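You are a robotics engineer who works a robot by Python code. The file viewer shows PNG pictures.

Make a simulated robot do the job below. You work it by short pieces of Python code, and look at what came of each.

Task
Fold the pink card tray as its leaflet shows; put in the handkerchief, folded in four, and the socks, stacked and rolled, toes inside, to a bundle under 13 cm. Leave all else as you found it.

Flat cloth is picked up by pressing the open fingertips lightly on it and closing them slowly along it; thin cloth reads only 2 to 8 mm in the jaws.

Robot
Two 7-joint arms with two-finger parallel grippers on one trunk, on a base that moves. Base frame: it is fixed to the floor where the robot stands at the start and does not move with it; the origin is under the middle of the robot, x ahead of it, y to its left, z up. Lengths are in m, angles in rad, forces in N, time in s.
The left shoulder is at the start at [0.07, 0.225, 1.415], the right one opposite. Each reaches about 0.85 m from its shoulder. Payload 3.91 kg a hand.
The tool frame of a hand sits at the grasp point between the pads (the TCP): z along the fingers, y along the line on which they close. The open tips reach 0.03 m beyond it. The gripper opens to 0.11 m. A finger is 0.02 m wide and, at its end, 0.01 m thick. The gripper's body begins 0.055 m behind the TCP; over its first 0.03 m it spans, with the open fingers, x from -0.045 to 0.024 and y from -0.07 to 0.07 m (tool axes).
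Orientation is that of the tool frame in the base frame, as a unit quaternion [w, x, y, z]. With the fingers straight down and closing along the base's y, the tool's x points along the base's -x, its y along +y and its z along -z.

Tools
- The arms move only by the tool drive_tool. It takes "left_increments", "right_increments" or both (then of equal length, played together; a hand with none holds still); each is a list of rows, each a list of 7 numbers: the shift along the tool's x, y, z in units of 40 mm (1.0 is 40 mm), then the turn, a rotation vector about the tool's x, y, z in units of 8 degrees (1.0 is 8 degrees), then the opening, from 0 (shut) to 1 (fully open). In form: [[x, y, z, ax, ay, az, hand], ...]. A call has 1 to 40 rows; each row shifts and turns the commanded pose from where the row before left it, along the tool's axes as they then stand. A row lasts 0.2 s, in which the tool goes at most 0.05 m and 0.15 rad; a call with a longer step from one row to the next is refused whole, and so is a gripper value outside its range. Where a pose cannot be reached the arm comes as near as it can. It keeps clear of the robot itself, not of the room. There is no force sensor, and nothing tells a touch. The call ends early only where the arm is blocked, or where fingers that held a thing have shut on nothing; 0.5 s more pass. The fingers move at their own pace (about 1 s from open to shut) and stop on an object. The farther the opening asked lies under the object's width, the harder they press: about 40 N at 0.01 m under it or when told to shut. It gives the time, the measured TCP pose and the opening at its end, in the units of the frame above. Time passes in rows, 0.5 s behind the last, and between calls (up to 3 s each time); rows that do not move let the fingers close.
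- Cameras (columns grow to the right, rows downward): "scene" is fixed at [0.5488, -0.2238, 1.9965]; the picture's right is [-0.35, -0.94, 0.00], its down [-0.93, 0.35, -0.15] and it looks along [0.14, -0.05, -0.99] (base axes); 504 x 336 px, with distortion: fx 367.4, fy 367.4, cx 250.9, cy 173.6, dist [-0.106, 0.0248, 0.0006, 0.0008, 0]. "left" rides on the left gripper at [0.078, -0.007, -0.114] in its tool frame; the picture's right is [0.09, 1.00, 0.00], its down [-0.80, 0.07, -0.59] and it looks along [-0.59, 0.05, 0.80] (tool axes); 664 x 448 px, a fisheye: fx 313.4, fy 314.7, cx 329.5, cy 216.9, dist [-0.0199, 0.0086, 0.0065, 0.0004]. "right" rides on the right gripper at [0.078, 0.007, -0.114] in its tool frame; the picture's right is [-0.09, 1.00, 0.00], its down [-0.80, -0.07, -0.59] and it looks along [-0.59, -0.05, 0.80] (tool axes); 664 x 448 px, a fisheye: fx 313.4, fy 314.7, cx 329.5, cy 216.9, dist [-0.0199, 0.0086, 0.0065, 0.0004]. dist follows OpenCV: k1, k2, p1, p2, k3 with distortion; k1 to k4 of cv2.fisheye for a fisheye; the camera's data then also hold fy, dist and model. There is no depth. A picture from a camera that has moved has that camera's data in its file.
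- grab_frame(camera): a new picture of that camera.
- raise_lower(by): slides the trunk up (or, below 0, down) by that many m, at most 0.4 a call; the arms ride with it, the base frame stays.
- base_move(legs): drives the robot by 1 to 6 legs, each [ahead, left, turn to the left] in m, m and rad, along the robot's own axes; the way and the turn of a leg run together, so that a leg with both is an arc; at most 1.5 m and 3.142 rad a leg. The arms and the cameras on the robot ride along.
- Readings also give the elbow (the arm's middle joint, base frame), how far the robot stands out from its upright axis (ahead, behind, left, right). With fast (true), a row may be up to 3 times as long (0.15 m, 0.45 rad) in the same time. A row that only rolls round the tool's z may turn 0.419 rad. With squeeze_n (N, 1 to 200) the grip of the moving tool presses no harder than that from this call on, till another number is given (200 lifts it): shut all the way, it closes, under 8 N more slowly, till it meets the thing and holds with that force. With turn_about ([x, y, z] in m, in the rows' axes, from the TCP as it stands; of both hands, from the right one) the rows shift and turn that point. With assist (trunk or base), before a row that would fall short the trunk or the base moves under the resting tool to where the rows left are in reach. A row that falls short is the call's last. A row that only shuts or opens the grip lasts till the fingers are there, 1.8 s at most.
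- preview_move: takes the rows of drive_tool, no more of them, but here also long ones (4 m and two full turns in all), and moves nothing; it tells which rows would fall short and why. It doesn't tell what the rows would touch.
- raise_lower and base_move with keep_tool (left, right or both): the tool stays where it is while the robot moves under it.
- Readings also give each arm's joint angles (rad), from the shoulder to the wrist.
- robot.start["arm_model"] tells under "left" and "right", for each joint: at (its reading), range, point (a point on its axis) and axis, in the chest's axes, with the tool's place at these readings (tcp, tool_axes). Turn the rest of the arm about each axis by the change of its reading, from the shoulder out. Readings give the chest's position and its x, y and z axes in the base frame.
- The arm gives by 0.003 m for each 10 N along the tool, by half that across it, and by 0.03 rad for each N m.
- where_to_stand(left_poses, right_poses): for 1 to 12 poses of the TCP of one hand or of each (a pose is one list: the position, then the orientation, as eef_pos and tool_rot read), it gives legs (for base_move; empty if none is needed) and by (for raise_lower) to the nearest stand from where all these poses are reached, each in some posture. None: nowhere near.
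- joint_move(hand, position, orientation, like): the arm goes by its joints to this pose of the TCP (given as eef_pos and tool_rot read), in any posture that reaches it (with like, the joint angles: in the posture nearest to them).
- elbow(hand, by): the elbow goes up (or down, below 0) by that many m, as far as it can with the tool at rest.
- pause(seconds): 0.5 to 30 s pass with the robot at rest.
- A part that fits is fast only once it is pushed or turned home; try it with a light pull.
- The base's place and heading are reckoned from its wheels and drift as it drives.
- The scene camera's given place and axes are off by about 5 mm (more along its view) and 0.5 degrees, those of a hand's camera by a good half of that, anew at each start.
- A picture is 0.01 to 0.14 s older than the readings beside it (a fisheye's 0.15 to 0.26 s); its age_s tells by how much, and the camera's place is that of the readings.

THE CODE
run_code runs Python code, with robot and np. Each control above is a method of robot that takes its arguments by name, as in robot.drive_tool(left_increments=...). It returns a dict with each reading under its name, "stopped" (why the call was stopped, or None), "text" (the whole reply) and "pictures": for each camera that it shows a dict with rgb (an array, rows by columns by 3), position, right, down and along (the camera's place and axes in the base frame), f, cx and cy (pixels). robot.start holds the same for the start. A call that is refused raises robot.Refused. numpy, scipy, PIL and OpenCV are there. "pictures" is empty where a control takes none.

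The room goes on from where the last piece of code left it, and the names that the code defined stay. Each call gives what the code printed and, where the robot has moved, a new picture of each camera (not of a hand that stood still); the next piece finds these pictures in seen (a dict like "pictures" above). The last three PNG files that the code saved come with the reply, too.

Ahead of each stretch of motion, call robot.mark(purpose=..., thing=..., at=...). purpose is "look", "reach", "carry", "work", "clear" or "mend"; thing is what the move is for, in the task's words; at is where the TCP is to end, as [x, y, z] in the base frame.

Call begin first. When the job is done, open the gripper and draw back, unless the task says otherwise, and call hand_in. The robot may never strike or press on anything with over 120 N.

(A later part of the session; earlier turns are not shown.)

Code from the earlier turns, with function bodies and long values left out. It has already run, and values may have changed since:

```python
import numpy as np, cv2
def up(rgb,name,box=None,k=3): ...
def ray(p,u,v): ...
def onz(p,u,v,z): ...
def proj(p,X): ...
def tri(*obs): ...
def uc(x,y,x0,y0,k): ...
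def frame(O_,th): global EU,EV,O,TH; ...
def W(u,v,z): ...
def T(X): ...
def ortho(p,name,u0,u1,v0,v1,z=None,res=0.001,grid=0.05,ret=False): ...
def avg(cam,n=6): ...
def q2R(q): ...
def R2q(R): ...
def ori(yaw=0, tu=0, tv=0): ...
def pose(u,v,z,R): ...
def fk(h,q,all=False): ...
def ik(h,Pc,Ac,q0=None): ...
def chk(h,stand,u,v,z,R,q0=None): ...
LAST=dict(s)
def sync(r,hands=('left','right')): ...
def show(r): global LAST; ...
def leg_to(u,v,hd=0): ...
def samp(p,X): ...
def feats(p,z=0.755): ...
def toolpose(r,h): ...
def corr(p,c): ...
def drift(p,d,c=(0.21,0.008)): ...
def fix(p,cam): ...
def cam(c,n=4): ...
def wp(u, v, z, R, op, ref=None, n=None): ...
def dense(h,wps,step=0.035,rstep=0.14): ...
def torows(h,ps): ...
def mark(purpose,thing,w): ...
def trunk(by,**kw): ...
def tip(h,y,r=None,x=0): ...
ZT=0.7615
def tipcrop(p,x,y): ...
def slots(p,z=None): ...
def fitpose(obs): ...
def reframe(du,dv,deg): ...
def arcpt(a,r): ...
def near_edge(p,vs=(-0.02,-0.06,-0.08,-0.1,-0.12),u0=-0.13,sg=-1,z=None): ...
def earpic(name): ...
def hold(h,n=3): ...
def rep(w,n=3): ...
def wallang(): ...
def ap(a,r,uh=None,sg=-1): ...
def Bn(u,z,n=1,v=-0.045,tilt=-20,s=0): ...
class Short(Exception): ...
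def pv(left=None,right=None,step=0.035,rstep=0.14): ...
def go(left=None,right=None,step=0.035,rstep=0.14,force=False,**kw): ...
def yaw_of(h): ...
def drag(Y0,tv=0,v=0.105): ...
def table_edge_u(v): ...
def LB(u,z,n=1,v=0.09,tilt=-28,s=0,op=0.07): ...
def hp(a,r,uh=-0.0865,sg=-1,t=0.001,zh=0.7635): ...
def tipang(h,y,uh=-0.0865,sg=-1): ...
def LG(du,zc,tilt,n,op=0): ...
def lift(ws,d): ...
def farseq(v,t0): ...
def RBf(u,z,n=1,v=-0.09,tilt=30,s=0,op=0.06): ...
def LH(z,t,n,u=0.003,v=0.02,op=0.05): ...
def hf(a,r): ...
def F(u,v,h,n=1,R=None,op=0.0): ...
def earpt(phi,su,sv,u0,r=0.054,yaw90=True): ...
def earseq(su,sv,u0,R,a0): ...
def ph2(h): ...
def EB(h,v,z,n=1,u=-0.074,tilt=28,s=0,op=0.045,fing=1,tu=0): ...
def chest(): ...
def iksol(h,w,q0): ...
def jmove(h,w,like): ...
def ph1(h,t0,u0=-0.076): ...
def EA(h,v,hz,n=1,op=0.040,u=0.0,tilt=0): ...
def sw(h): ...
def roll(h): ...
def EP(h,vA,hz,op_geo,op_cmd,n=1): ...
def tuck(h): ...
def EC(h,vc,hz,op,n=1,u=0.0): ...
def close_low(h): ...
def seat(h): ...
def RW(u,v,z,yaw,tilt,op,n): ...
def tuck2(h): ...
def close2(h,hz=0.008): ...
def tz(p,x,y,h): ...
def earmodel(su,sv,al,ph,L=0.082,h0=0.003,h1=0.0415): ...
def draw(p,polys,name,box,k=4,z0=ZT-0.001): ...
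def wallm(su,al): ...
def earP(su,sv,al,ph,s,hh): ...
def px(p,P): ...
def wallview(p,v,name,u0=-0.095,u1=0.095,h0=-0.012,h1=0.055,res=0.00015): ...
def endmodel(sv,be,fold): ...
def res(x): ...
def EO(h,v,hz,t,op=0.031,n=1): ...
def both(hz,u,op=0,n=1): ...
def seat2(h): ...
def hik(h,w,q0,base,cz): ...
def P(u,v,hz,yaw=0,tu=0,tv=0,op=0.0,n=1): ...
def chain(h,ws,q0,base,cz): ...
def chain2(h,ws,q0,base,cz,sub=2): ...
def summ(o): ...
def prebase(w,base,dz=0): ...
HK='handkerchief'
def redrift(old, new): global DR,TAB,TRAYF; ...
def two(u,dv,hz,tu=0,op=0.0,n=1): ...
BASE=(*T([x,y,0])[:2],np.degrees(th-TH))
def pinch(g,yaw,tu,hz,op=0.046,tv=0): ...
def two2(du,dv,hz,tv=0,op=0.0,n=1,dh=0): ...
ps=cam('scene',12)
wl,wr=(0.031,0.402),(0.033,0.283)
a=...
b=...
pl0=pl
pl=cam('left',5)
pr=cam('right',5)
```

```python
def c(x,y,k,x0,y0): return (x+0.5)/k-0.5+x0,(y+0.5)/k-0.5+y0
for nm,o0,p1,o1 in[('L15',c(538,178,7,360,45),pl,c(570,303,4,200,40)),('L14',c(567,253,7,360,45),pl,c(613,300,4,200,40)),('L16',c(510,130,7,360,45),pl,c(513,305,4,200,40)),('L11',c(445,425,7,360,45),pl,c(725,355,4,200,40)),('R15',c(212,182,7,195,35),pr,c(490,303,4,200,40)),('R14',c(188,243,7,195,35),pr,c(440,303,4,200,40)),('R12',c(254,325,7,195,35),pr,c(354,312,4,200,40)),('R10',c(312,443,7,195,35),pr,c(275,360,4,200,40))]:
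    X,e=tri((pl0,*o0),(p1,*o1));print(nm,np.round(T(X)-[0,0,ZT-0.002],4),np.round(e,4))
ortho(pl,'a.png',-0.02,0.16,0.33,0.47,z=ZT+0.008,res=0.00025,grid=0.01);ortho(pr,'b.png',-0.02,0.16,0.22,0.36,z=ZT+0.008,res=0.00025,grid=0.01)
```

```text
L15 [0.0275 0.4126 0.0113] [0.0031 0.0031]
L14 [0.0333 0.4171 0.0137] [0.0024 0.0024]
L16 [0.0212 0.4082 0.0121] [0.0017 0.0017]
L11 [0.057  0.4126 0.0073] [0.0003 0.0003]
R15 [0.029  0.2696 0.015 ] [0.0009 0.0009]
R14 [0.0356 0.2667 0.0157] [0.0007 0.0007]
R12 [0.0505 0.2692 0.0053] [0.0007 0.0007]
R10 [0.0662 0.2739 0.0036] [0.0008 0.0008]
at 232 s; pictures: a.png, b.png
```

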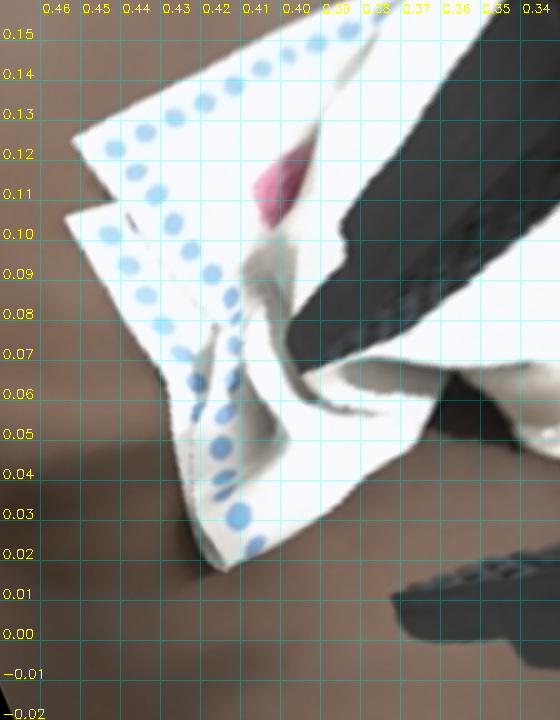

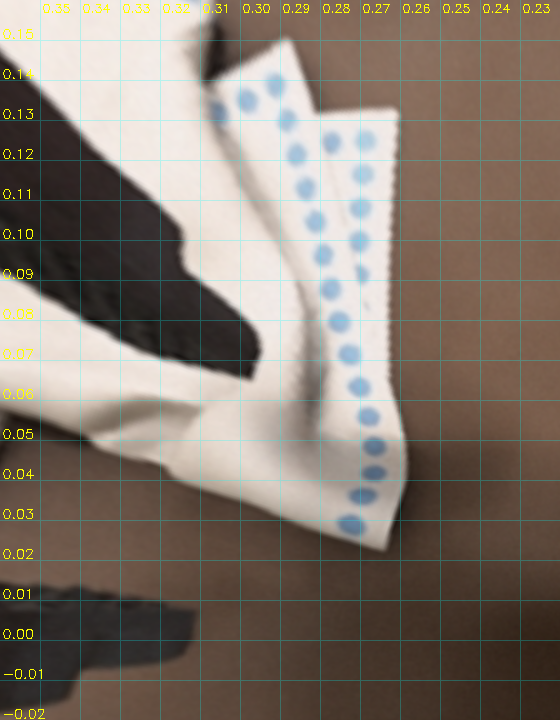

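```python
wl,wr=(0.036,0.403),(0.038,0.282)
a=[P(*wl,0.02,-65,0,12,op=0.036,n=2),P(*wl,0.006,-65,0,12,op=0.036),P(*wl,0.0032,-65,0,12,op=0.036),P(*wl,0.0032,-65,0,12,op=0.0,n=6),P(*wl,0.0032,-65,0,12)]
b=[P(*wr,0.02,74,0,-12,op=0.036,n=2),P(*wr,0.006,74,0,-12,op=0.036),P(*wr,0.0032,74,0,-12,op=0.036),P(*wr,0.0032,74,0,-12,op=0.0,n=6),P(*wr,0.0032,74,0,-12)]
mark('mend',HK,a[-1])
r=go(a,b)
pl=cam('left',3);pr=cam('right',3)
up(pl['rgb'],'a.png',(200,60,520,260),3);up(pr['rgb'],'b.png',(140,60,460,260),3)
```

```text
STOPPED t: 236.0
left_eef_pos: [0.7058, 0.2346, 0.796]
left_tool_rot: [0.038, 0.691, 0.715, -0.099]
left_opening: 0.006
left_joint angles: [1.222, 0.494, -1.817, 1.484, -1.012, -0.093, 0.991]
left_elbow: [0.596, 0.511, 1.178]
right_eef_pos: [0.6559, 0.1121, 0.7958]
right_tool_rot: [0.078, -0.428, 0.898, 0.069]
right_opening: 0.0062
right_joint angles: [1.152, 0.539, -1.824, 1.737, -0.925, -0.415, 1.728]
right_elbow: [0.577, -0.202, 1.163]
left joints allow a turn about the tool's z of: [4.363, -2.269]
right joints allow a turn about the tool's z of: [4.189, -5.061]
trunk travel left (down, up): [-0.771, 0.169]
robot x, y, heading: [0.2678, 0.1661, -0.006]
stands out: [0.52, 0.26, 0.42, 0.43]
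chest position: [0.2723, 0.1637, 1.2758]
chest axes: [[1.0, -0.0086, -0.0036], [0.0086, 1.0, 0.0], [0.0036, 0.0, 1.0]]
stopped in row 9 (left hand): the held thing left the tool; the commanded pose is now the measured one
t 236.0 stopped stopped in row 9 (left hand): the held thing left the tool; the commanded pose is now the measured one chest z 1.2758 base [0.2678, 0.1661, -0.006]
  left uvz [0.0358 0.4094 0.796 ] err mm [-0.2  0.2  1.2] rot err [-0.17 -0.   -0.1 ] open 0.006 q [ 1.22  0.49 -1.82  1.48 -1.01 -0.09  0.99]
  right uvz [0.0376 0.2771 0.7958] err mm [-0.4  1.4  1. ] rot err [-0.05  0.   -0.09] open 0.0062 q [ 1.15  0.54 -1.82  1.74 -0.92 -0.42  1.73]
t: 236.0
left_eef_pos: [0.7058, 0.2346, 0.796]
left_tool_rot: [0.038, 0.691, 0.715, -0.099]
left_opening: 0.006
left_joint angles: [1.222, 0.494, -1.817, 1.484, -1.012, -0.093, 0.991]
left_elbow: [0.596, 0.511, 1.178]
right_eef_pos: [0.6559, 0.1121, 0.7958]
right_tool_rot: [0.078, -0.428, 0.898, 0.069]
right_opening: 0.0062
right_joint angles: [1.152, 0.539, -1.824, 1.737, -0.925, -0.415, 1.728]
right_elbow: [0.577, -0.202, 1.163]
left joints allow a turn about the tool's z of: [4.363, -2.269]
right joints allow a turn about the tool's z of: [4.189, -5.061]
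trunk travel left (down, up): [-0.771, 0.169]
robot x, y, heading: [0.2678, 0.1661, -0.006]
stands out: [0.52, 0.26, 0.42, 0.43]
chest position: [0.2723, 0.1637, 1.2758]
chest axes: [[1.0, -0.0086, -0.0036], [0.0086, 1.0, 0.0], [0.0036, 0.0, 1.0]]
stopped in row 9 (left hand): the held thing left the tool; the commanded pose is now the measured one
Traceback (most recent call last):
  File "code135", line 5, in <module>
    r=go(a,b)
  File "code33", line 16, in go
    print(r['text']);sync(r,[h for h,w in(('left',left),('right',right)) if w]);raise Short('fell short')
                                                                                ^^^^^^^^^^^^^^^^^^^^^^^^^
Short: fell short
at 236 s; pictures: scene, right, left
```

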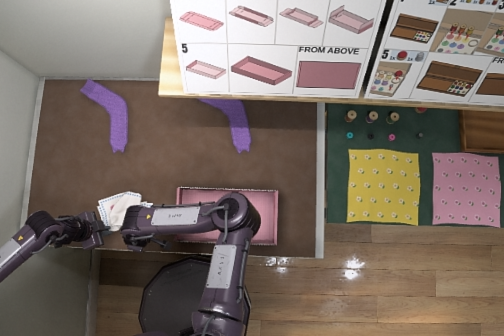

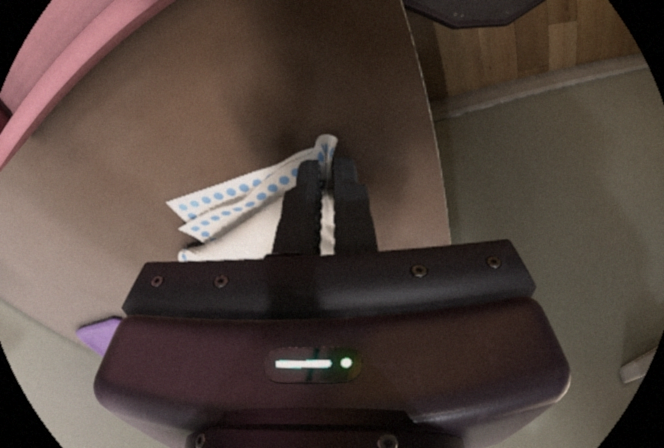

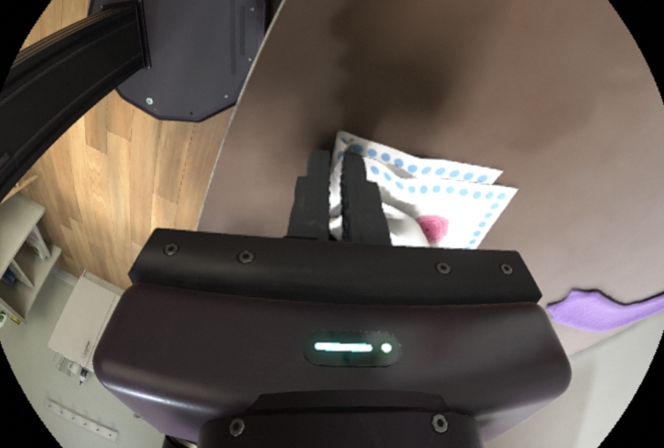

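```python
sync(LAST)
a=[hold('left',2)|dict(g=0.0),hold('left',1)|dict(g=0.0)];b=[hold('right',2)|dict(g=0.0),hold('right',1)|dict(g=0.0)]
a[0]['n']=b[0]['n']=1
mark('mend',HK,a[-1])
r=go(a,b)
pl=cam('left',3);pr=cam('right',3)
up(pl['rgb'],'a.png',(200,60,520,260),3);up(pr['rgb'],'b.png',(140,60,460,260),3)
```

```text
t 237.0 stopped None chest z 1.2759 base [0.2678, 0.1661, -0.006]
  left uvz [0.0368 0.4096 0.7965] err mm [1.  0.2 0.5] rot err [0. 0. 0.] open 0.0018 q [ 1.22  0.49 -1.82  1.48 -1.01 -0.09  0.99]
  right uvz [0.0376 0.2774 0.7958] err mm [0.  0.2 0. ] rot err [-0.16 -0.01 -0.  ] open 0.0021 q [ 1.15  0.54 -1.82  1.74 -0.93 -0.42  1.73]
at 237 s; pictures: scene, right, left, a.png, b.png
```

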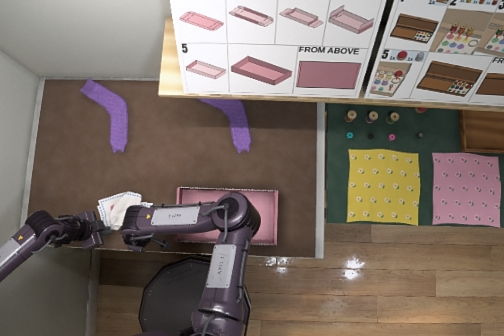

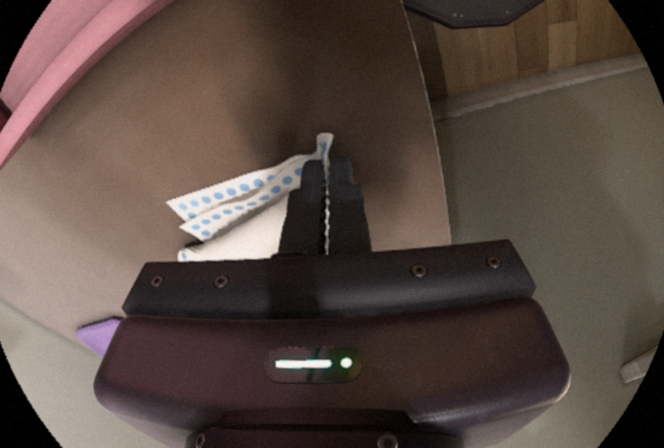

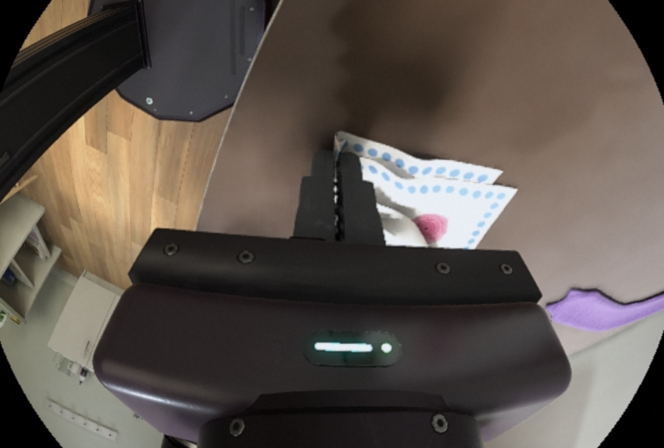

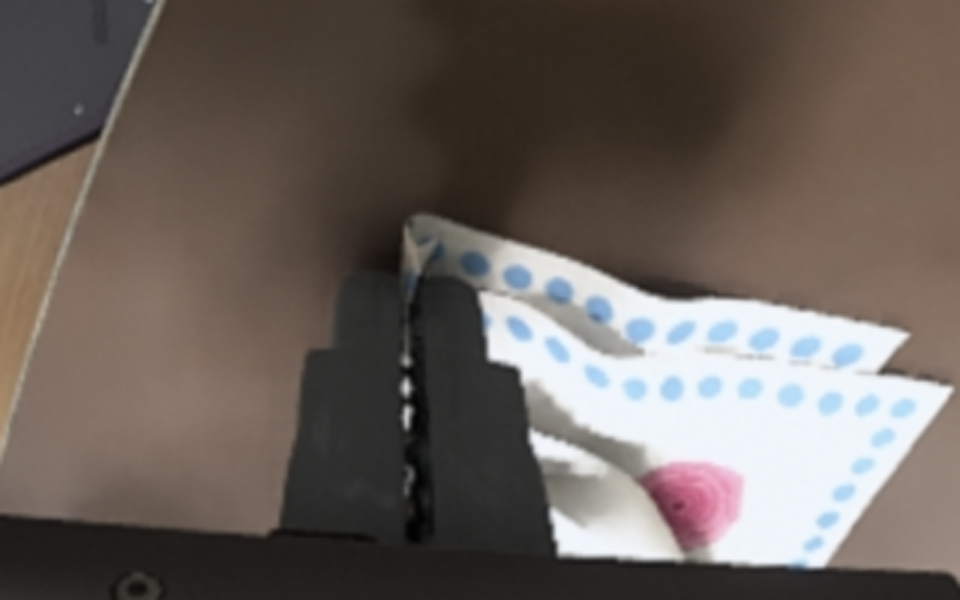

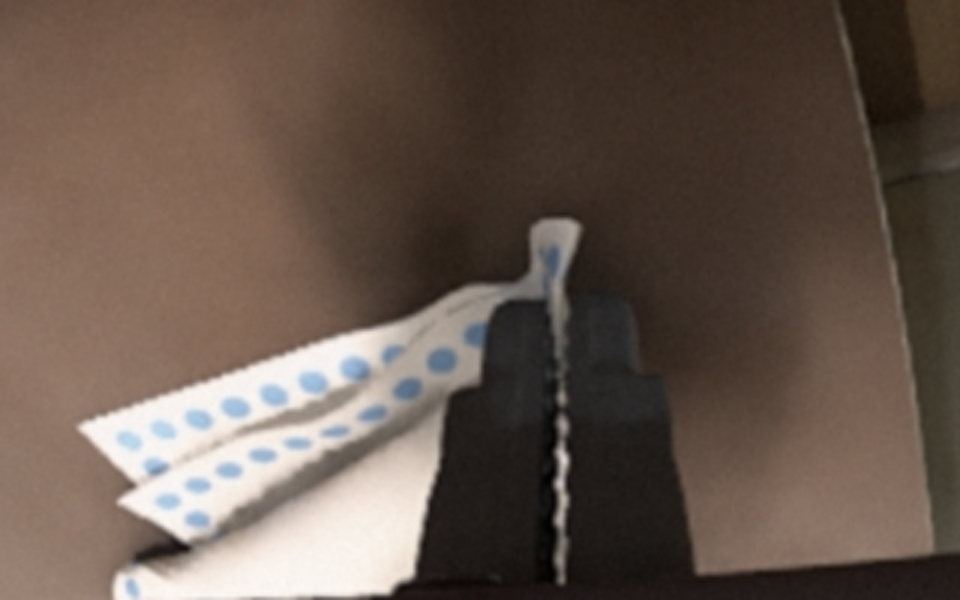

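```python
K=[(0.0,0.038,0.018,0.122),(0.15,0.043,0.04,0.134),(0.35,0.056,0.066,0.152),(0.55,0.078,0.092,0.17),(0.75,0.106,0.116,0.186),(0.9,0.138,0.134,0.198),(1,0.172,0.144,0.205),(1,0.203,0.146,0.208),(1,0.224,0.143,0.21),(1,0.232,0.14,0.21)]
a=[];b=[]
for t,u,hz,sep in K:
    vc=0.3425+t*0.0155
    a.append(P(u-0.001*(1-t),vc+sep/2,hz,-65-25*t,0,12*(1-t)));b.append(P(u+0.001*(1-t),vc-sep/2,hz,74+16*t,0,-12*(1-t)))
def two3(u,hz,tu=0,op=0.0,n=1,sep=0.21): return P(u,0.358+sep/2,hz,-90,tu,op=op,n=n),P(u,0.358-sep/2,hz,90,tu,op=op,n=n)
lay=[two3(0.226,0.121,-2),two3(0.210,0.102,-5),two3(0.190,0.083,-9),two3(0.168,0.064,-13),two3(0.146,0.046,-18),two3(0.124,0.030,-23),two3(0.103,0.017,-28),two3(0.085,0.010,-33)]
print(pv(a+[x for x,y in lay],b+[y for x,y in lay]))
mark('mend',HK,a[-1])
r=go(a+[rep(a[-1],2)],b+[rep(b[-1],2)]);print('elbow',T(r['left_elbow']))
pl=cam('left',3);pr=cam('right',3)
up(pl['rgb'],'a.png',(240,20,440,220),4);up(pr['rgb'],'b.png',(230,20,430,220),4)
```

```text
(18, 'every row is in reach')
t 239.7 stopped None chest z 1.2751 base [0.2678, 0.1661, -0.006]
  left uvz [0.2383 0.4605 0.9335] err mm [ 6.3 -2.5  1.2] rot err [-0.35  0.09 -0.31] open 0.0018 q [ 1.52 -0.27 -2.36  0.31 -1.21  0.71  0.34]
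  right uvz [0.2335 0.2542 0.9337] err mm [1.5 1.2 1.4] rot err [ 0.54 -0.22  0.26] open 0.0021 q [ 1.67  0.41 -2.    1.33 -1.2   0.17  1.31]
elbow [-0.0628  0.43    1.246 ]
at 240 s; pictures: scene, right, left, a.png, b.png
```

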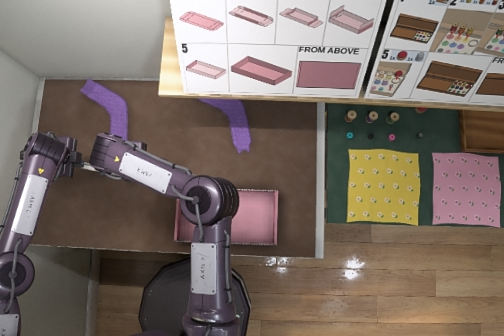

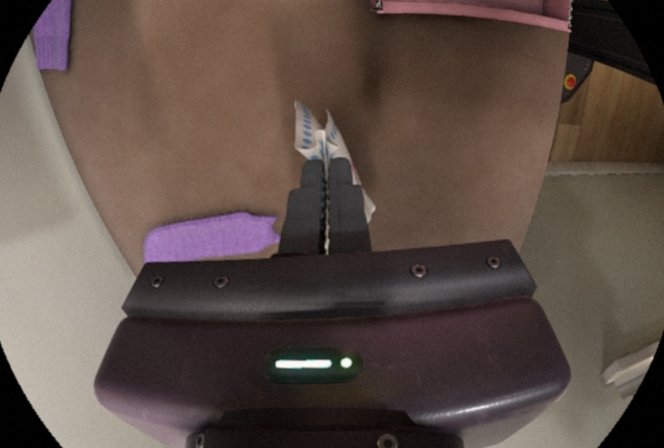

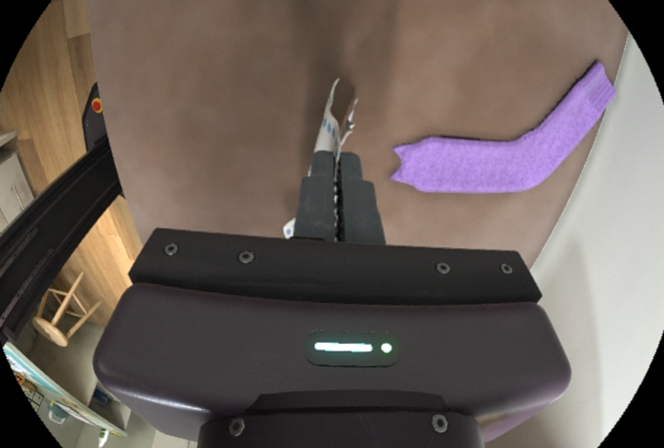

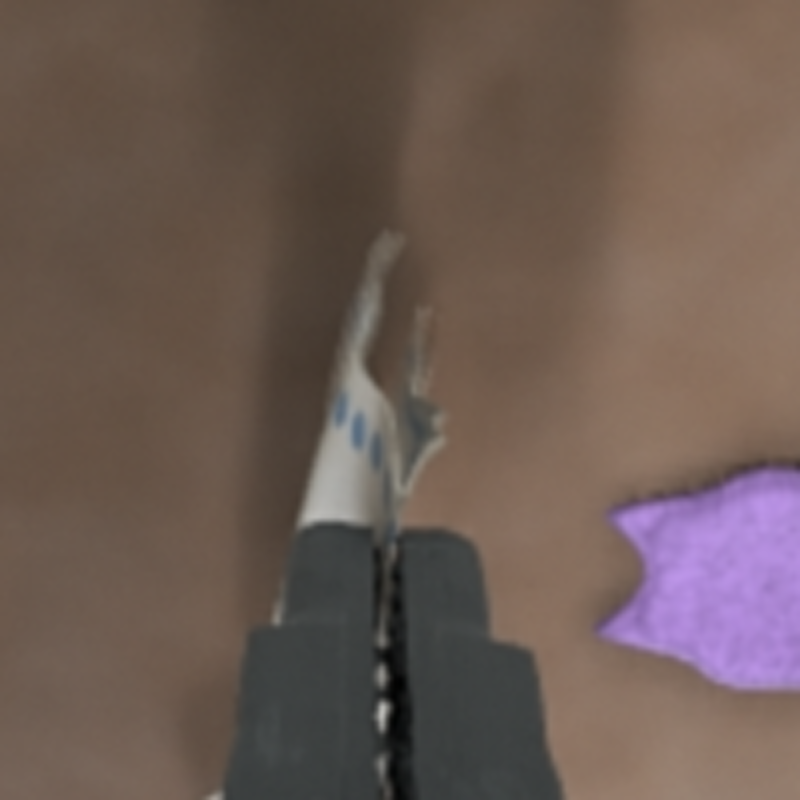

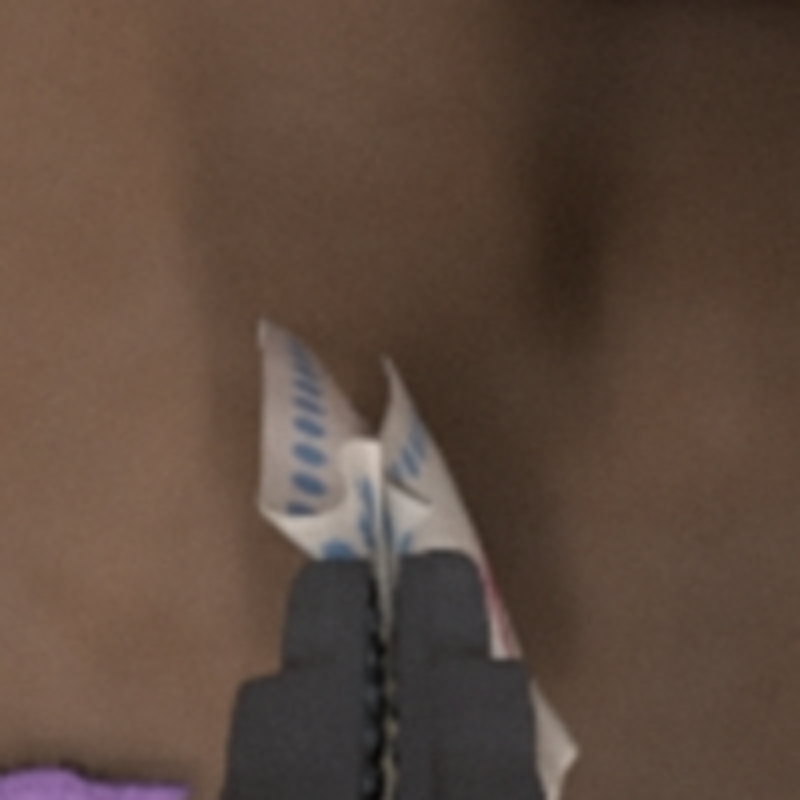

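```python
s_=[two3(0.228,0.139,sep=0.216),two3(0.225,0.138,sep=0.221),two3(0.225,0.138,sep=0.221,n=2)]
mark('mend',HK,s_[-1][0])
r=go([x for x,y in s_],[y for x,y in s_])
pl=cam('left',3);pr=cam('right',3)
up(pl['rgb'],'a.png',(240,20,440,260),4);up(pr['rgb'],'b.png',(230,20,430,260),4)
```

```text
t 241.2 stopped None chest z 1.2758 base [0.2678, 0.1661, -0.006]
  left uvz [0.2307 0.4635 0.9314] err mm [ 5.7 -5.   1.1] rot err [-0.8   0.25 -0.31] open 0.0018 q [ 1.55 -0.18 -2.22  0.45 -1.22  0.58  0.34]
  right uvz [0.2264 0.2511 0.9319] err mm [1.4 3.6 1.6] rot err [ 0.89 -0.32  0.36] open 0.0021 q [ 1.66  0.44 -1.99  1.37 -1.19  0.15  1.33]
at 241 s; pictures: scene, right, left, a.png, b.png
```

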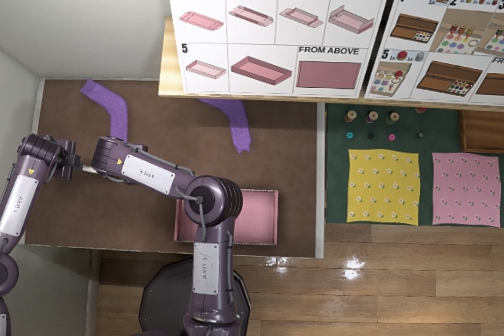

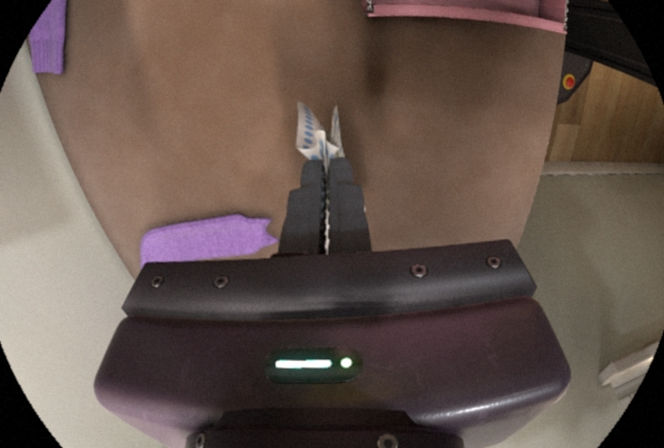

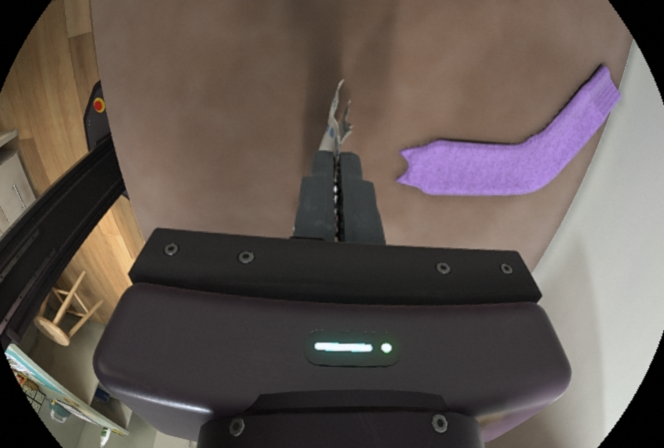

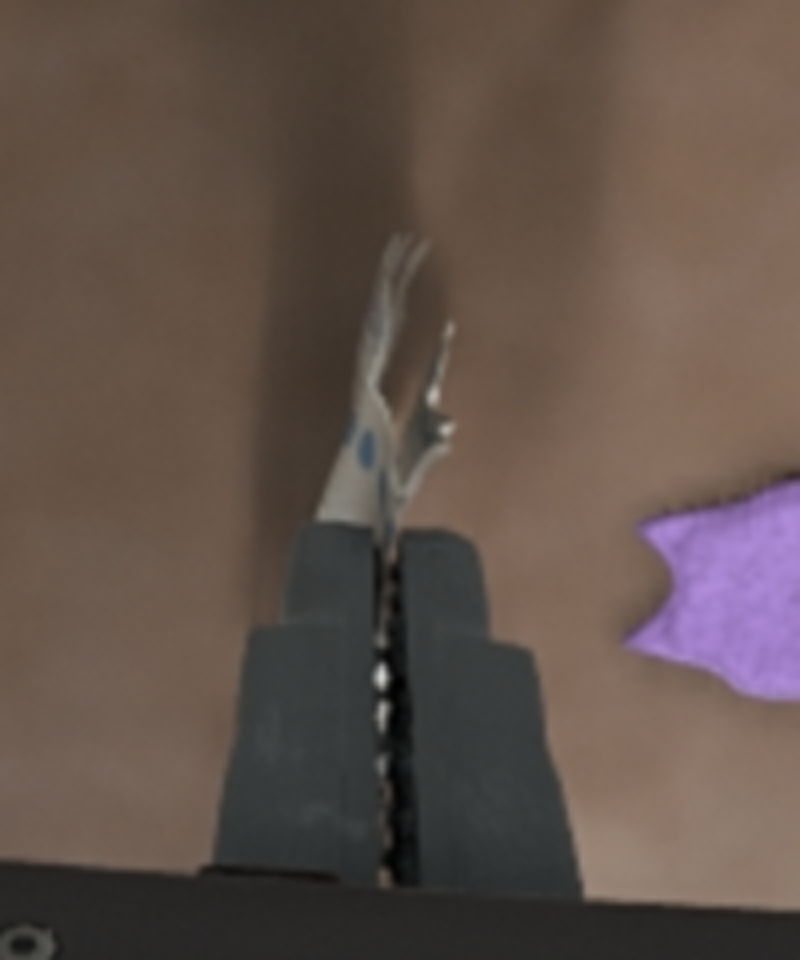

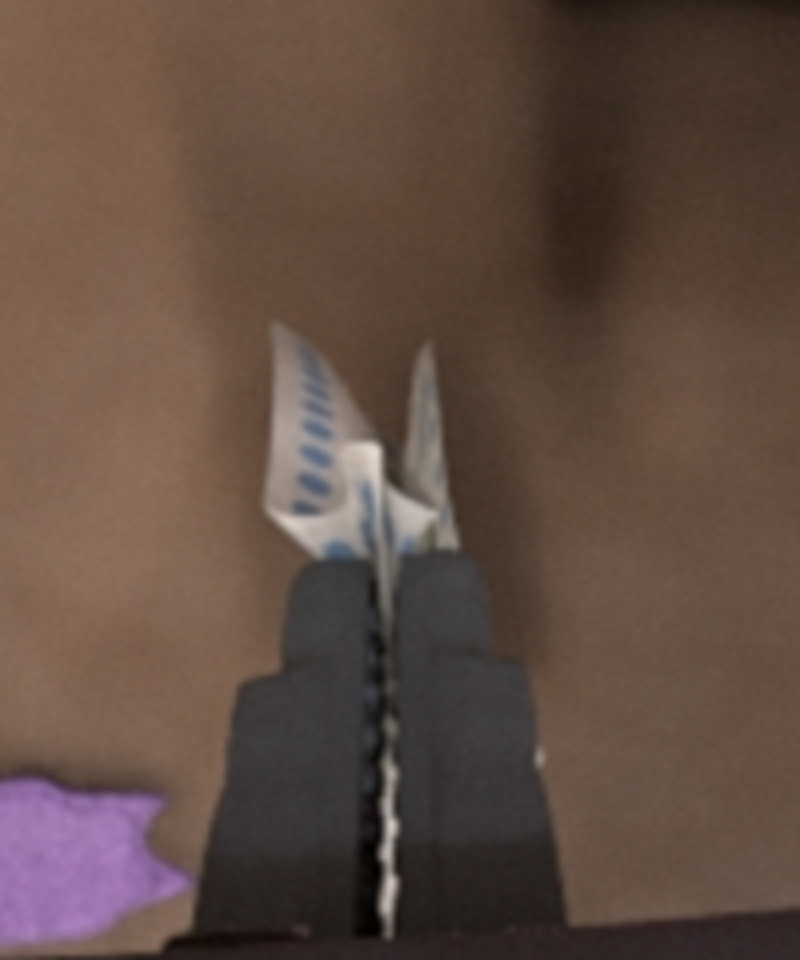

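```python
S3=0.215
lay=[two3(0.221,0.121,-2,sep=S3),two3(0.207,0.102,-5,sep=S3),two3(0.188,0.083,-9,sep=S3),two3(0.167,0.064,-13,sep=S3),two3(0.146,0.046,-18,sep=S3),two3(0.124,0.030,-23,sep=S3),two3(0.103,0.017,-28,sep=S3),two3(0.083,0.010,-33,sep=S3)]
mark('mend',HK,lay[-1][0])
r=go([a for a,b in lay]+[rep(lay[-1][0],2)],[b for a,b in lay]+[rep(lay[-1][1],2)]);print('elbow',T(r['left_elbow']))
pl=cam('left',3);pr=cam('right',3);ps=cam('scene',6)
ortho(pl,'a.png',0.02,0.26,0.18,0.52,z=ZT+0.001,res=0.0005,grid=0.02)
ortho(pr,'b.png',0.02,0.26,0.18,0.52,z=ZT+0.001,res=0.0005,grid=0.02)
ortho(ps,'c.png',0.02,0.26,0.18,0.52,z=ZT,res=0.0005,grid=0.02)
```

```text
t 243.8 stopped None chest z 1.2758 base [0.2678, 0.1661, -0.006]
  left uvz [0.0685 0.4632 0.7968] err mm [ 1.8 -2.3 -0.7] rot err [-0.24  0.06 -0.44] open 0.0018 q [ 1.34  0.66 -2.19  1.74 -0.27 -0.59  0.38]
  right uvz [0.0686 0.253  0.7978] err mm [1.9 2.5 0.3] rot err [ 0.01 -0.26  0.4 ] open 0.0021 q [ 1.31  0.17 -2.18  1.71 -1.24 -0.88  2.07]
elbow [-0.2076  0.6565  1.208 ]
at 244 s; pictures: scene, right, left, a.png, b.png, c.png
```

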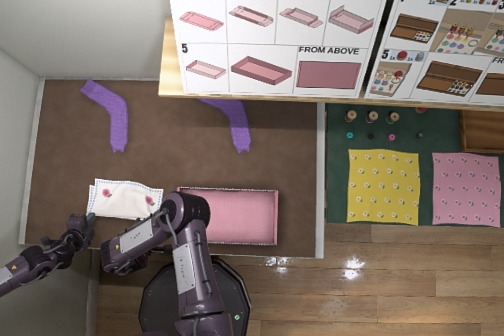

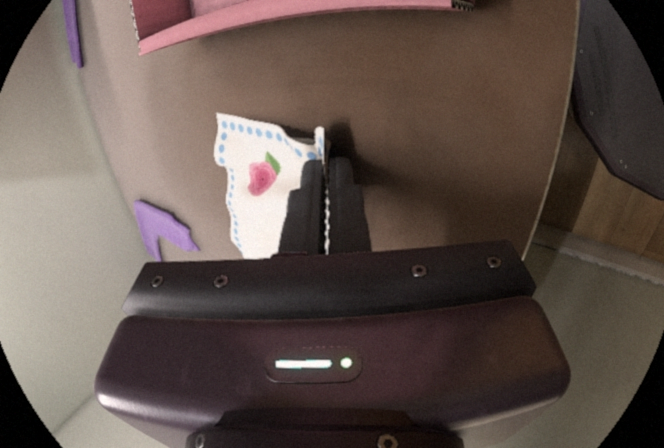

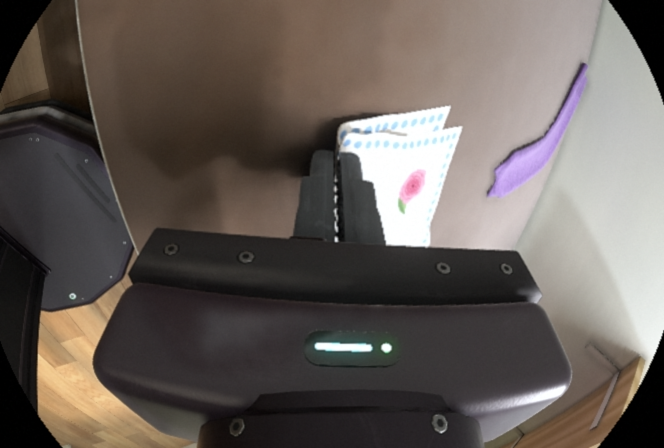

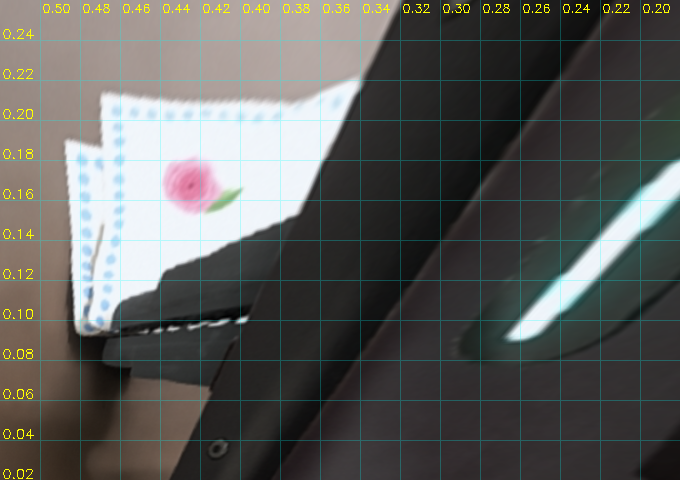

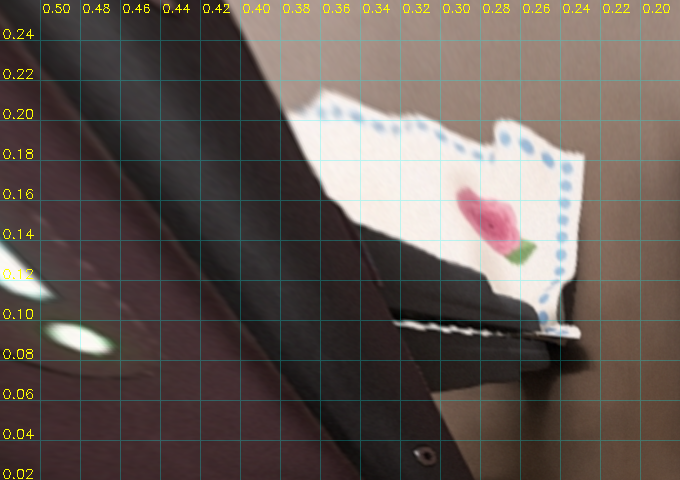

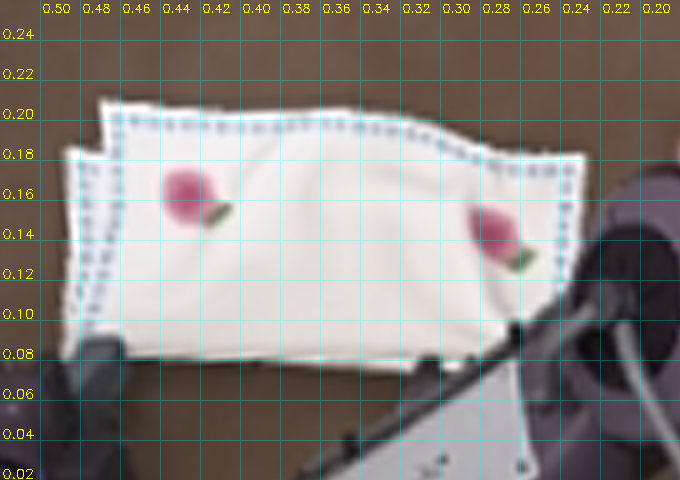

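```python
rel=[two3(0.083,0.011,-33,op=0.016,sep=0.211),two3(0.082,0.013,-33,op=0.016,n=2,sep=0.211),two3(0.074,0.022,-31,op=0.018,sep=0.211),two3(0.068,0.043,-25,op=0.026,sep=0.211)]
a=[x for x,y in rel]+[P(0.075,0.455,0.075,-72,-15,op=0.036,n=3)]
b=[y for x,y in rel]+[P(0.085,0.255,0.075,108,-13,op=0.036,n=3)]
mark('clear',HK,a[-1])
r=go(a+[rep(a[-1],1)],b+[rep(b[-1],1)]);print('elbow',T(r['left_elbow']))
pl=cam('left',5);pr=cam('right',5);ps=cam('scene',8)
ortho(pl,'a.png',0.04,0.24,0.32,0.52,z=ZT,res=0.00025,grid=0.02)
ortho(pr,'b.png',0.04,0.24,0.19,0.39,z=ZT,res=0.00025,grid=0.02)
ortho(ps,'c.png',0.02,0.26,0.18,0.52,z=ZT,res=0.0004,grid=0.02)
```

```text
t 246.7 stopped None chest z 1.2762 base [0.2678, 0.1661, -0.006]
  left uvz [0.0688 0.4545 0.8654] err mm [ 1.6 -0.5 -0.9] rot err [-0.05 -0.02  0.12] open 0.0356 q [ 1.46  0.59 -1.94  1.74 -0.95 -0.34  1.  ]
  right uvz [0.0787 0.2551 0.8654] err mm [ 0.5  0.1 -1.1] rot err [ 0.15 -0.2   0.07] open 0.0359 q [ 1.51  0.38 -2.03  1.84 -1.18 -0.4   1.53]
elbow [-0.1819  0.6467  1.239 ]
at 247 s; pictures: scene, right, left, a.png, b.png, c.png
```

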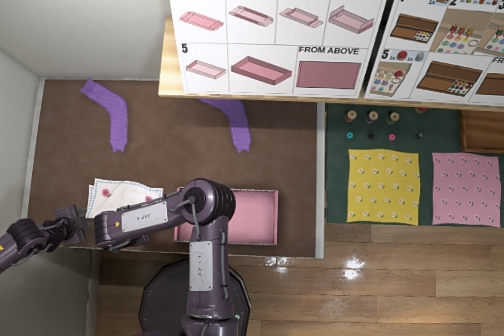

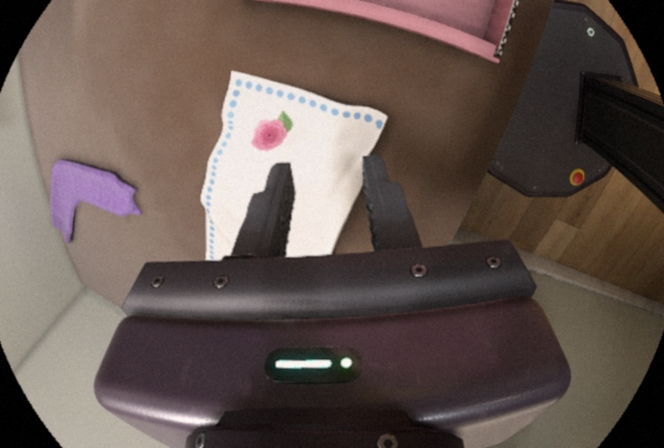

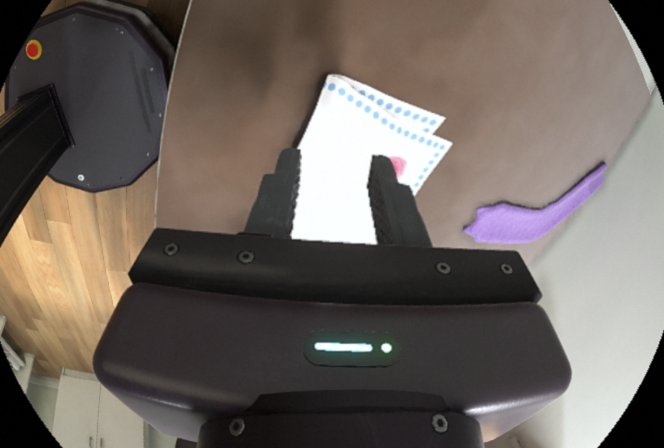

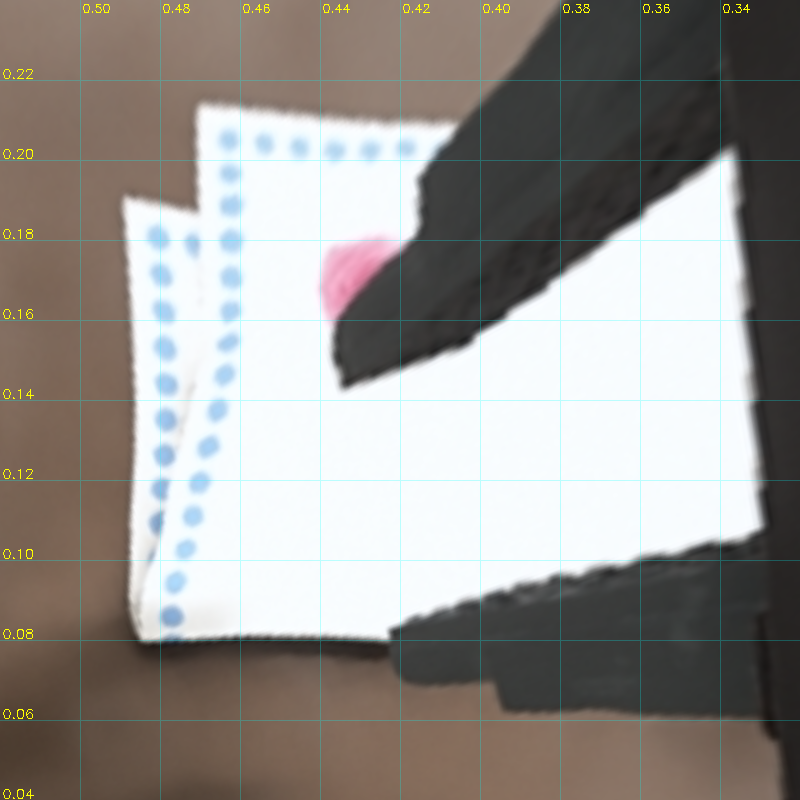

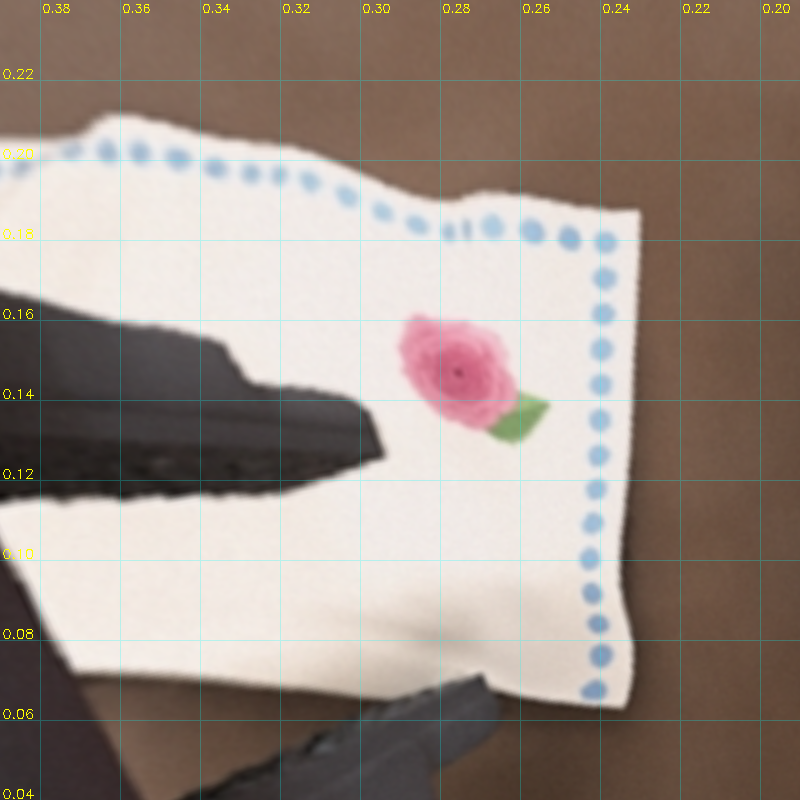

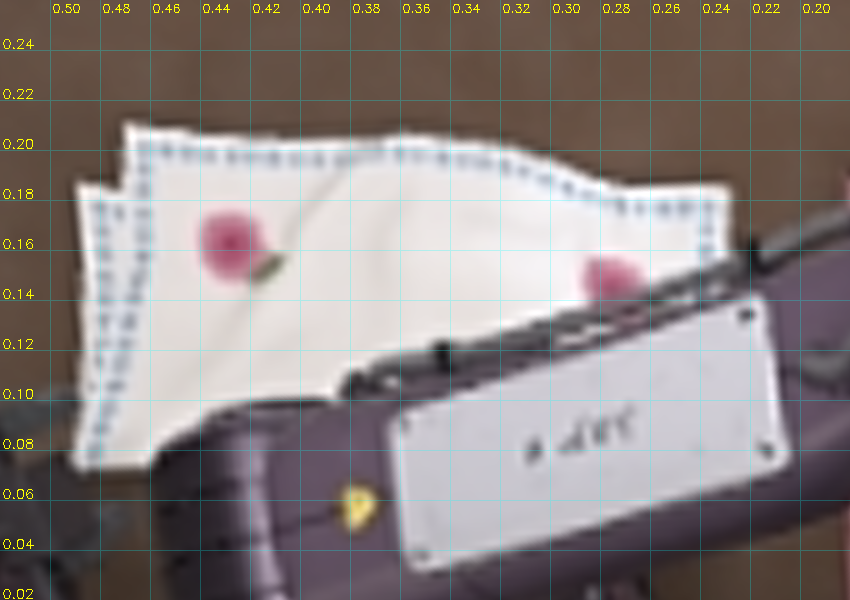

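```python
def hkposes(un,uf,v,hz,tv=0,op=0.0,n=1): return P(un,v,hz,0,-13,tv,op=op,n=n),P(uf,v,hz,180,3,tv,op=op,n=n)
S_=[hkposes(0.103,0.19,0.472,0.05),hkposes(0.103,0.19,0.472,0.0),hkposes(0.083,0.17,0.472,0.0),hkposes(0.083,0.17,0.43,0.12),hkposes(0.083,0.17,0.33,0.22),hkposes(0.083,0.17,0.28,0.31)]
ql=[1.1,0.3,-1.6,1.5,-1.2,-0.5,2.26];qr=[1.5,-0.02,-2.24,0.92,-0.99,0.46,-0.12]
for base,cz in[(BASE,1.275),(BASE,1.22),((-0.341,0.2,30),1.275),((-0.341,0.22,32),1.275)]:
    print(np.round(base,2),cz);print('  L',summ(chain2('left',[x for x,y in S_],ql,base,cz)));print('  R',summ(chain2('right',[y for x,y in S_],qr,base,cz)))
S2=[hkposes(0.06,0.147,0.13,0.31),hkposes(0.06,0.147,0.11,0.24),hkposes(0.06,0.147,-0.025,0.10),hkposes(0.06,0.147,0.04,0.06,15),hkposes(0.06,0.147,0.10,0.012,30)]
for base,cz in[((-0.341,0.175,0),1.35),((-0.341,0.15,0),1.35),((-0.341,0.12,3),1.35),((-0.341,0.175,-6),1.35),((-0.341,0.175,0),1.3)]:
    print(np.round(base,2),cz);print('  L',summ(chain2('left',[x for x,y in S2],[1.6,0.1,-1.8,1.6,-1.2,-0.1,2.7],base,cz)));print('  R',summ(chain2('right',[y for x,y in S2],[1.8,0.3,-2.1,1.3,-1.1,0.5,-0.1],base,cz)))
```

```text
[-0.34  0.18 22.6 ] 1.275
  L err 0.0 margin 0.13 elbow v 0.63 q0 [ 1.21  0.55 -1.63  1.46 -1.07 -0.38  1.99]
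  R err 40.7 margin 0.01 elbow v 0.21 q0 [ 1.4  -0.39 -2.56  0.43 -0.77  0.72  0.07]
[-0.34  0.18 22.6 ] 1.22
  L err 0.0 margin 0.13 elbow v 0.64 q0 [ 1.36  0.58 -1.68  1.57 -1.15 -0.3   2.12]
  R err 27.6 margin 0.01 elbow v 0.21 q0 [ 1.54 -0.39 -2.56  0.52 -0.81  0.81  0.11]
[-0.34  0.2  30.  ] 1.275
  L err 0.0 margin 0.18 elbow v 0.63 q0 [ 1.23  0.31 -1.66  1.33 -1.09 -0.37  1.98]
  R err 7.7 margin 0.01 elbow v 0.26 q0 [ 1.39 -0.26 -2.45  0.43 -0.97  0.69 -0.08]
[-0.34  0.22 32.  ] 1.275
  L err 0.0 margin 0.18 elbow v 0.63 q0 [ 1.22  0.22 -1.67  1.3  -1.1  -0.38  2.  ]
  R err 0.0 margin 0.21 elbow v 0.26 q0 [ 1.42 -0.04 -2.13  0.64 -1.11  0.38 -0.2 ]
[-0.34  0.18  0.  ] 1.35
  L err 38.0 margin 0.01 elbow v 0.49 q0 [ 1.62  0.21 -1.6   1.78 -1.46 -0.1   2.99]
  R err 0.0 margin 0.15 elbow v 0.04 q0 [ 1.99  0.19 -2.11  1.53 -1.14  0.48 -0.25]
[-0.34  0.15  0.  ] 1.35
  L err 35.8 margin 0.01 elbow v 0.49 q0 [ 1.62  0.3  -1.6   1.86 -1.46 -0.11  2.99]
  R err 0.0 margin 0.10 elbow v 0.03 q0 [ 1.98  0.12 -2.1   1.48 -1.14  0.5  -0.23]
[-0.34  0.12  3.  ] 1.35
  L err 27.6 margin 0.01 elbow v 0.47 q0 [ 1.64  0.32 -1.61  1.9  -1.46 -0.12  2.99]
  R err 0.0 margin 0.09 elbow v 0.01 q0 [ 1.98  0.11 -2.1   1.48 -1.14  0.5  -0.17]
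[-0.34  0.18 -6.  ] 1.35
  L err 47.2 margin 0.01 elbow v 0.50 q0 [ 1.6   0.37 -1.58  1.87 -1.46 -0.11  2.99]
  R err 0.1 margin 0.04 elbow v 0.04 q0 [ 1.97  0.04 -2.1   1.41 -1.14  0.53 -0.31]
[-0.34  0.18  0.  ] 1.3
  L err 42.1 margin 0.01 elbow v 0.51 q0 [ 1.82  0.19 -1.63  1.76 -1.46  0.11  2.99]
  R err 0.0 margin 0.13 elbow v 0.04 q0 [ 2.12  0.19 -2.12  1.55 -1.16  0.6  -0.25]
at 247 s; pictures: none, as the robot has not moved
```

```python
S2=[hkposes(0.06,0.147,0.15,0.30),hkposes(0.06,0.147,0.11,0.24),hkposes(0.06,0.147,-0.025,0.10),hkposes(0.06,0.147,0.04,0.06,15),hkposes(0.06,0.147,0.10,0.012,30)]
for base,cz in[((-0.341,0.175,0),1.44),((-0.341,0.12,0),1.44),((-0.341,0.12,8),1.44),((-0.341,0.08,8),1.42),((-0.341,0.05,10),1.40)]:
    print(np.round(base,2),cz)
    for q0 in([1.3,0.3,-1.6,1.7,-1.2,-0.4,2.6],[0.6,0.2,-0.9,1.8,-0.6,-1.3,1.6]):
        o=chain2('left',[x for x,y in S2],q0,base,cz);print('  L',summ(o),[round(x[1]*1e3) for x in o])
    o=chain2('right',[y for x,y in S2],[1.6,0.3,-2.1,1.3,-1.1,0.4,-0.1],base,cz);print('  R',summ(o),[round(x[1]*1e3) for x in o])
```

```text
[-0.34  0.18  0.  ] 1.44
  L err 16.8 margin 0.01 elbow v 0.45 q0 [ 1.29  0.25 -1.59  1.76 -1.46 -0.48  2.99] [17, 0, 0, 0, 0]
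  L err 0.0 margin 0.04 elbow v 0.43 q0 [ 0.1  -0.02 -0.66  1.92 -0.35 -1.85  1.  ] [0, 0, 0, 0, 0]
  R err 28.5 margin 0.07 elbow v 0.06 q0 [ 1.71  0.13 -2.08  1.38 -1.12  0.28 -0.3 ] [0, 0, 0, 0, 29]
[-0.34  0.12  0.  ] 1.44
  L err 10.1 margin 0.01 elbow v 0.45 q0 [ 1.3   0.42 -1.6   1.9  -1.46 -0.48  2.99] [10, 0, 0, 0, 0]
  L err 0.0 margin 0.16 elbow v 0.40 q0 [-0.    0.02 -0.52  2.03 -0.37 -1.84  0.87] [0, 0, 0, 0, 0]
  R err 46.9 margin 0.01 elbow v 0.02 q0 [ 1.69 -0.04 -2.08  1.23 -1.14  0.33 -0.27] [0, 0, 0, 0, 47]
[-0.34  0.12  8.  ] 1.44
  L err 0.0 margin 0.01 elbow v 0.43 q0 [ 1.37  0.22 -1.67  1.79 -1.44 -0.44  2.99] [0, 0, 0, 0, 0]
  L err 0.0 margin 0.11 elbow v 0.39 q0 [ 0.07 -0.05 -0.62  1.93 -0.39 -1.83  0.85] [0, 0, 0, 0, 0]
  R err 27.7 margin 0.09 elbow v 0.03 q0 [ 1.71  0.18 -2.08  1.42 -1.12  0.26 -0.18] [0, 0, 0, 0, 28]
[-0.34  0.08  8.  ] 1.42
  L err 0.0 margin 0.01 elbow v 0.43 q0 [ 1.5   0.34 -1.74  1.92 -1.38 -0.35  2.99] [0, 0, 0, 0, 0]
  L err 0.0 margin 0.13 elbow v 0.36 q0 [ 0.03 -0.03 -0.53  2.03 -0.32 -1.88  0.69] [0, 0, 0, 0, 0]
  R err 31.7 margin 0.03 elbow v 0.01 q0 [ 1.75  0.05 -2.07  1.33 -1.14  0.34 -0.14] [0, 0, 0, 0, 32]
[-0.34  0.05 10.  ] 1.4
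  L err 0.0 margin 0.03 elbow v 0.42 q0 [ 1.67  0.38 -1.85  1.98 -1.28 -0.23  2.98] [0, 0, 0, 0, 0]
  L err 0.0 margin 0.08 elbow v 0.32 q0 [ 0.04 -0.05 -0.49  2.07 -0.26 -1.93  0.55] [0, 0, 0, 0, 0]
  R err 28.7 margin 0.01 elbow v -0.00 q0 [ 1.79  0.02 -2.07  1.3  -1.15  0.4  -0.1 ] [0, 0, 0, 0, 29]
at 247 s; pictures: none, as the robot has not moved
```

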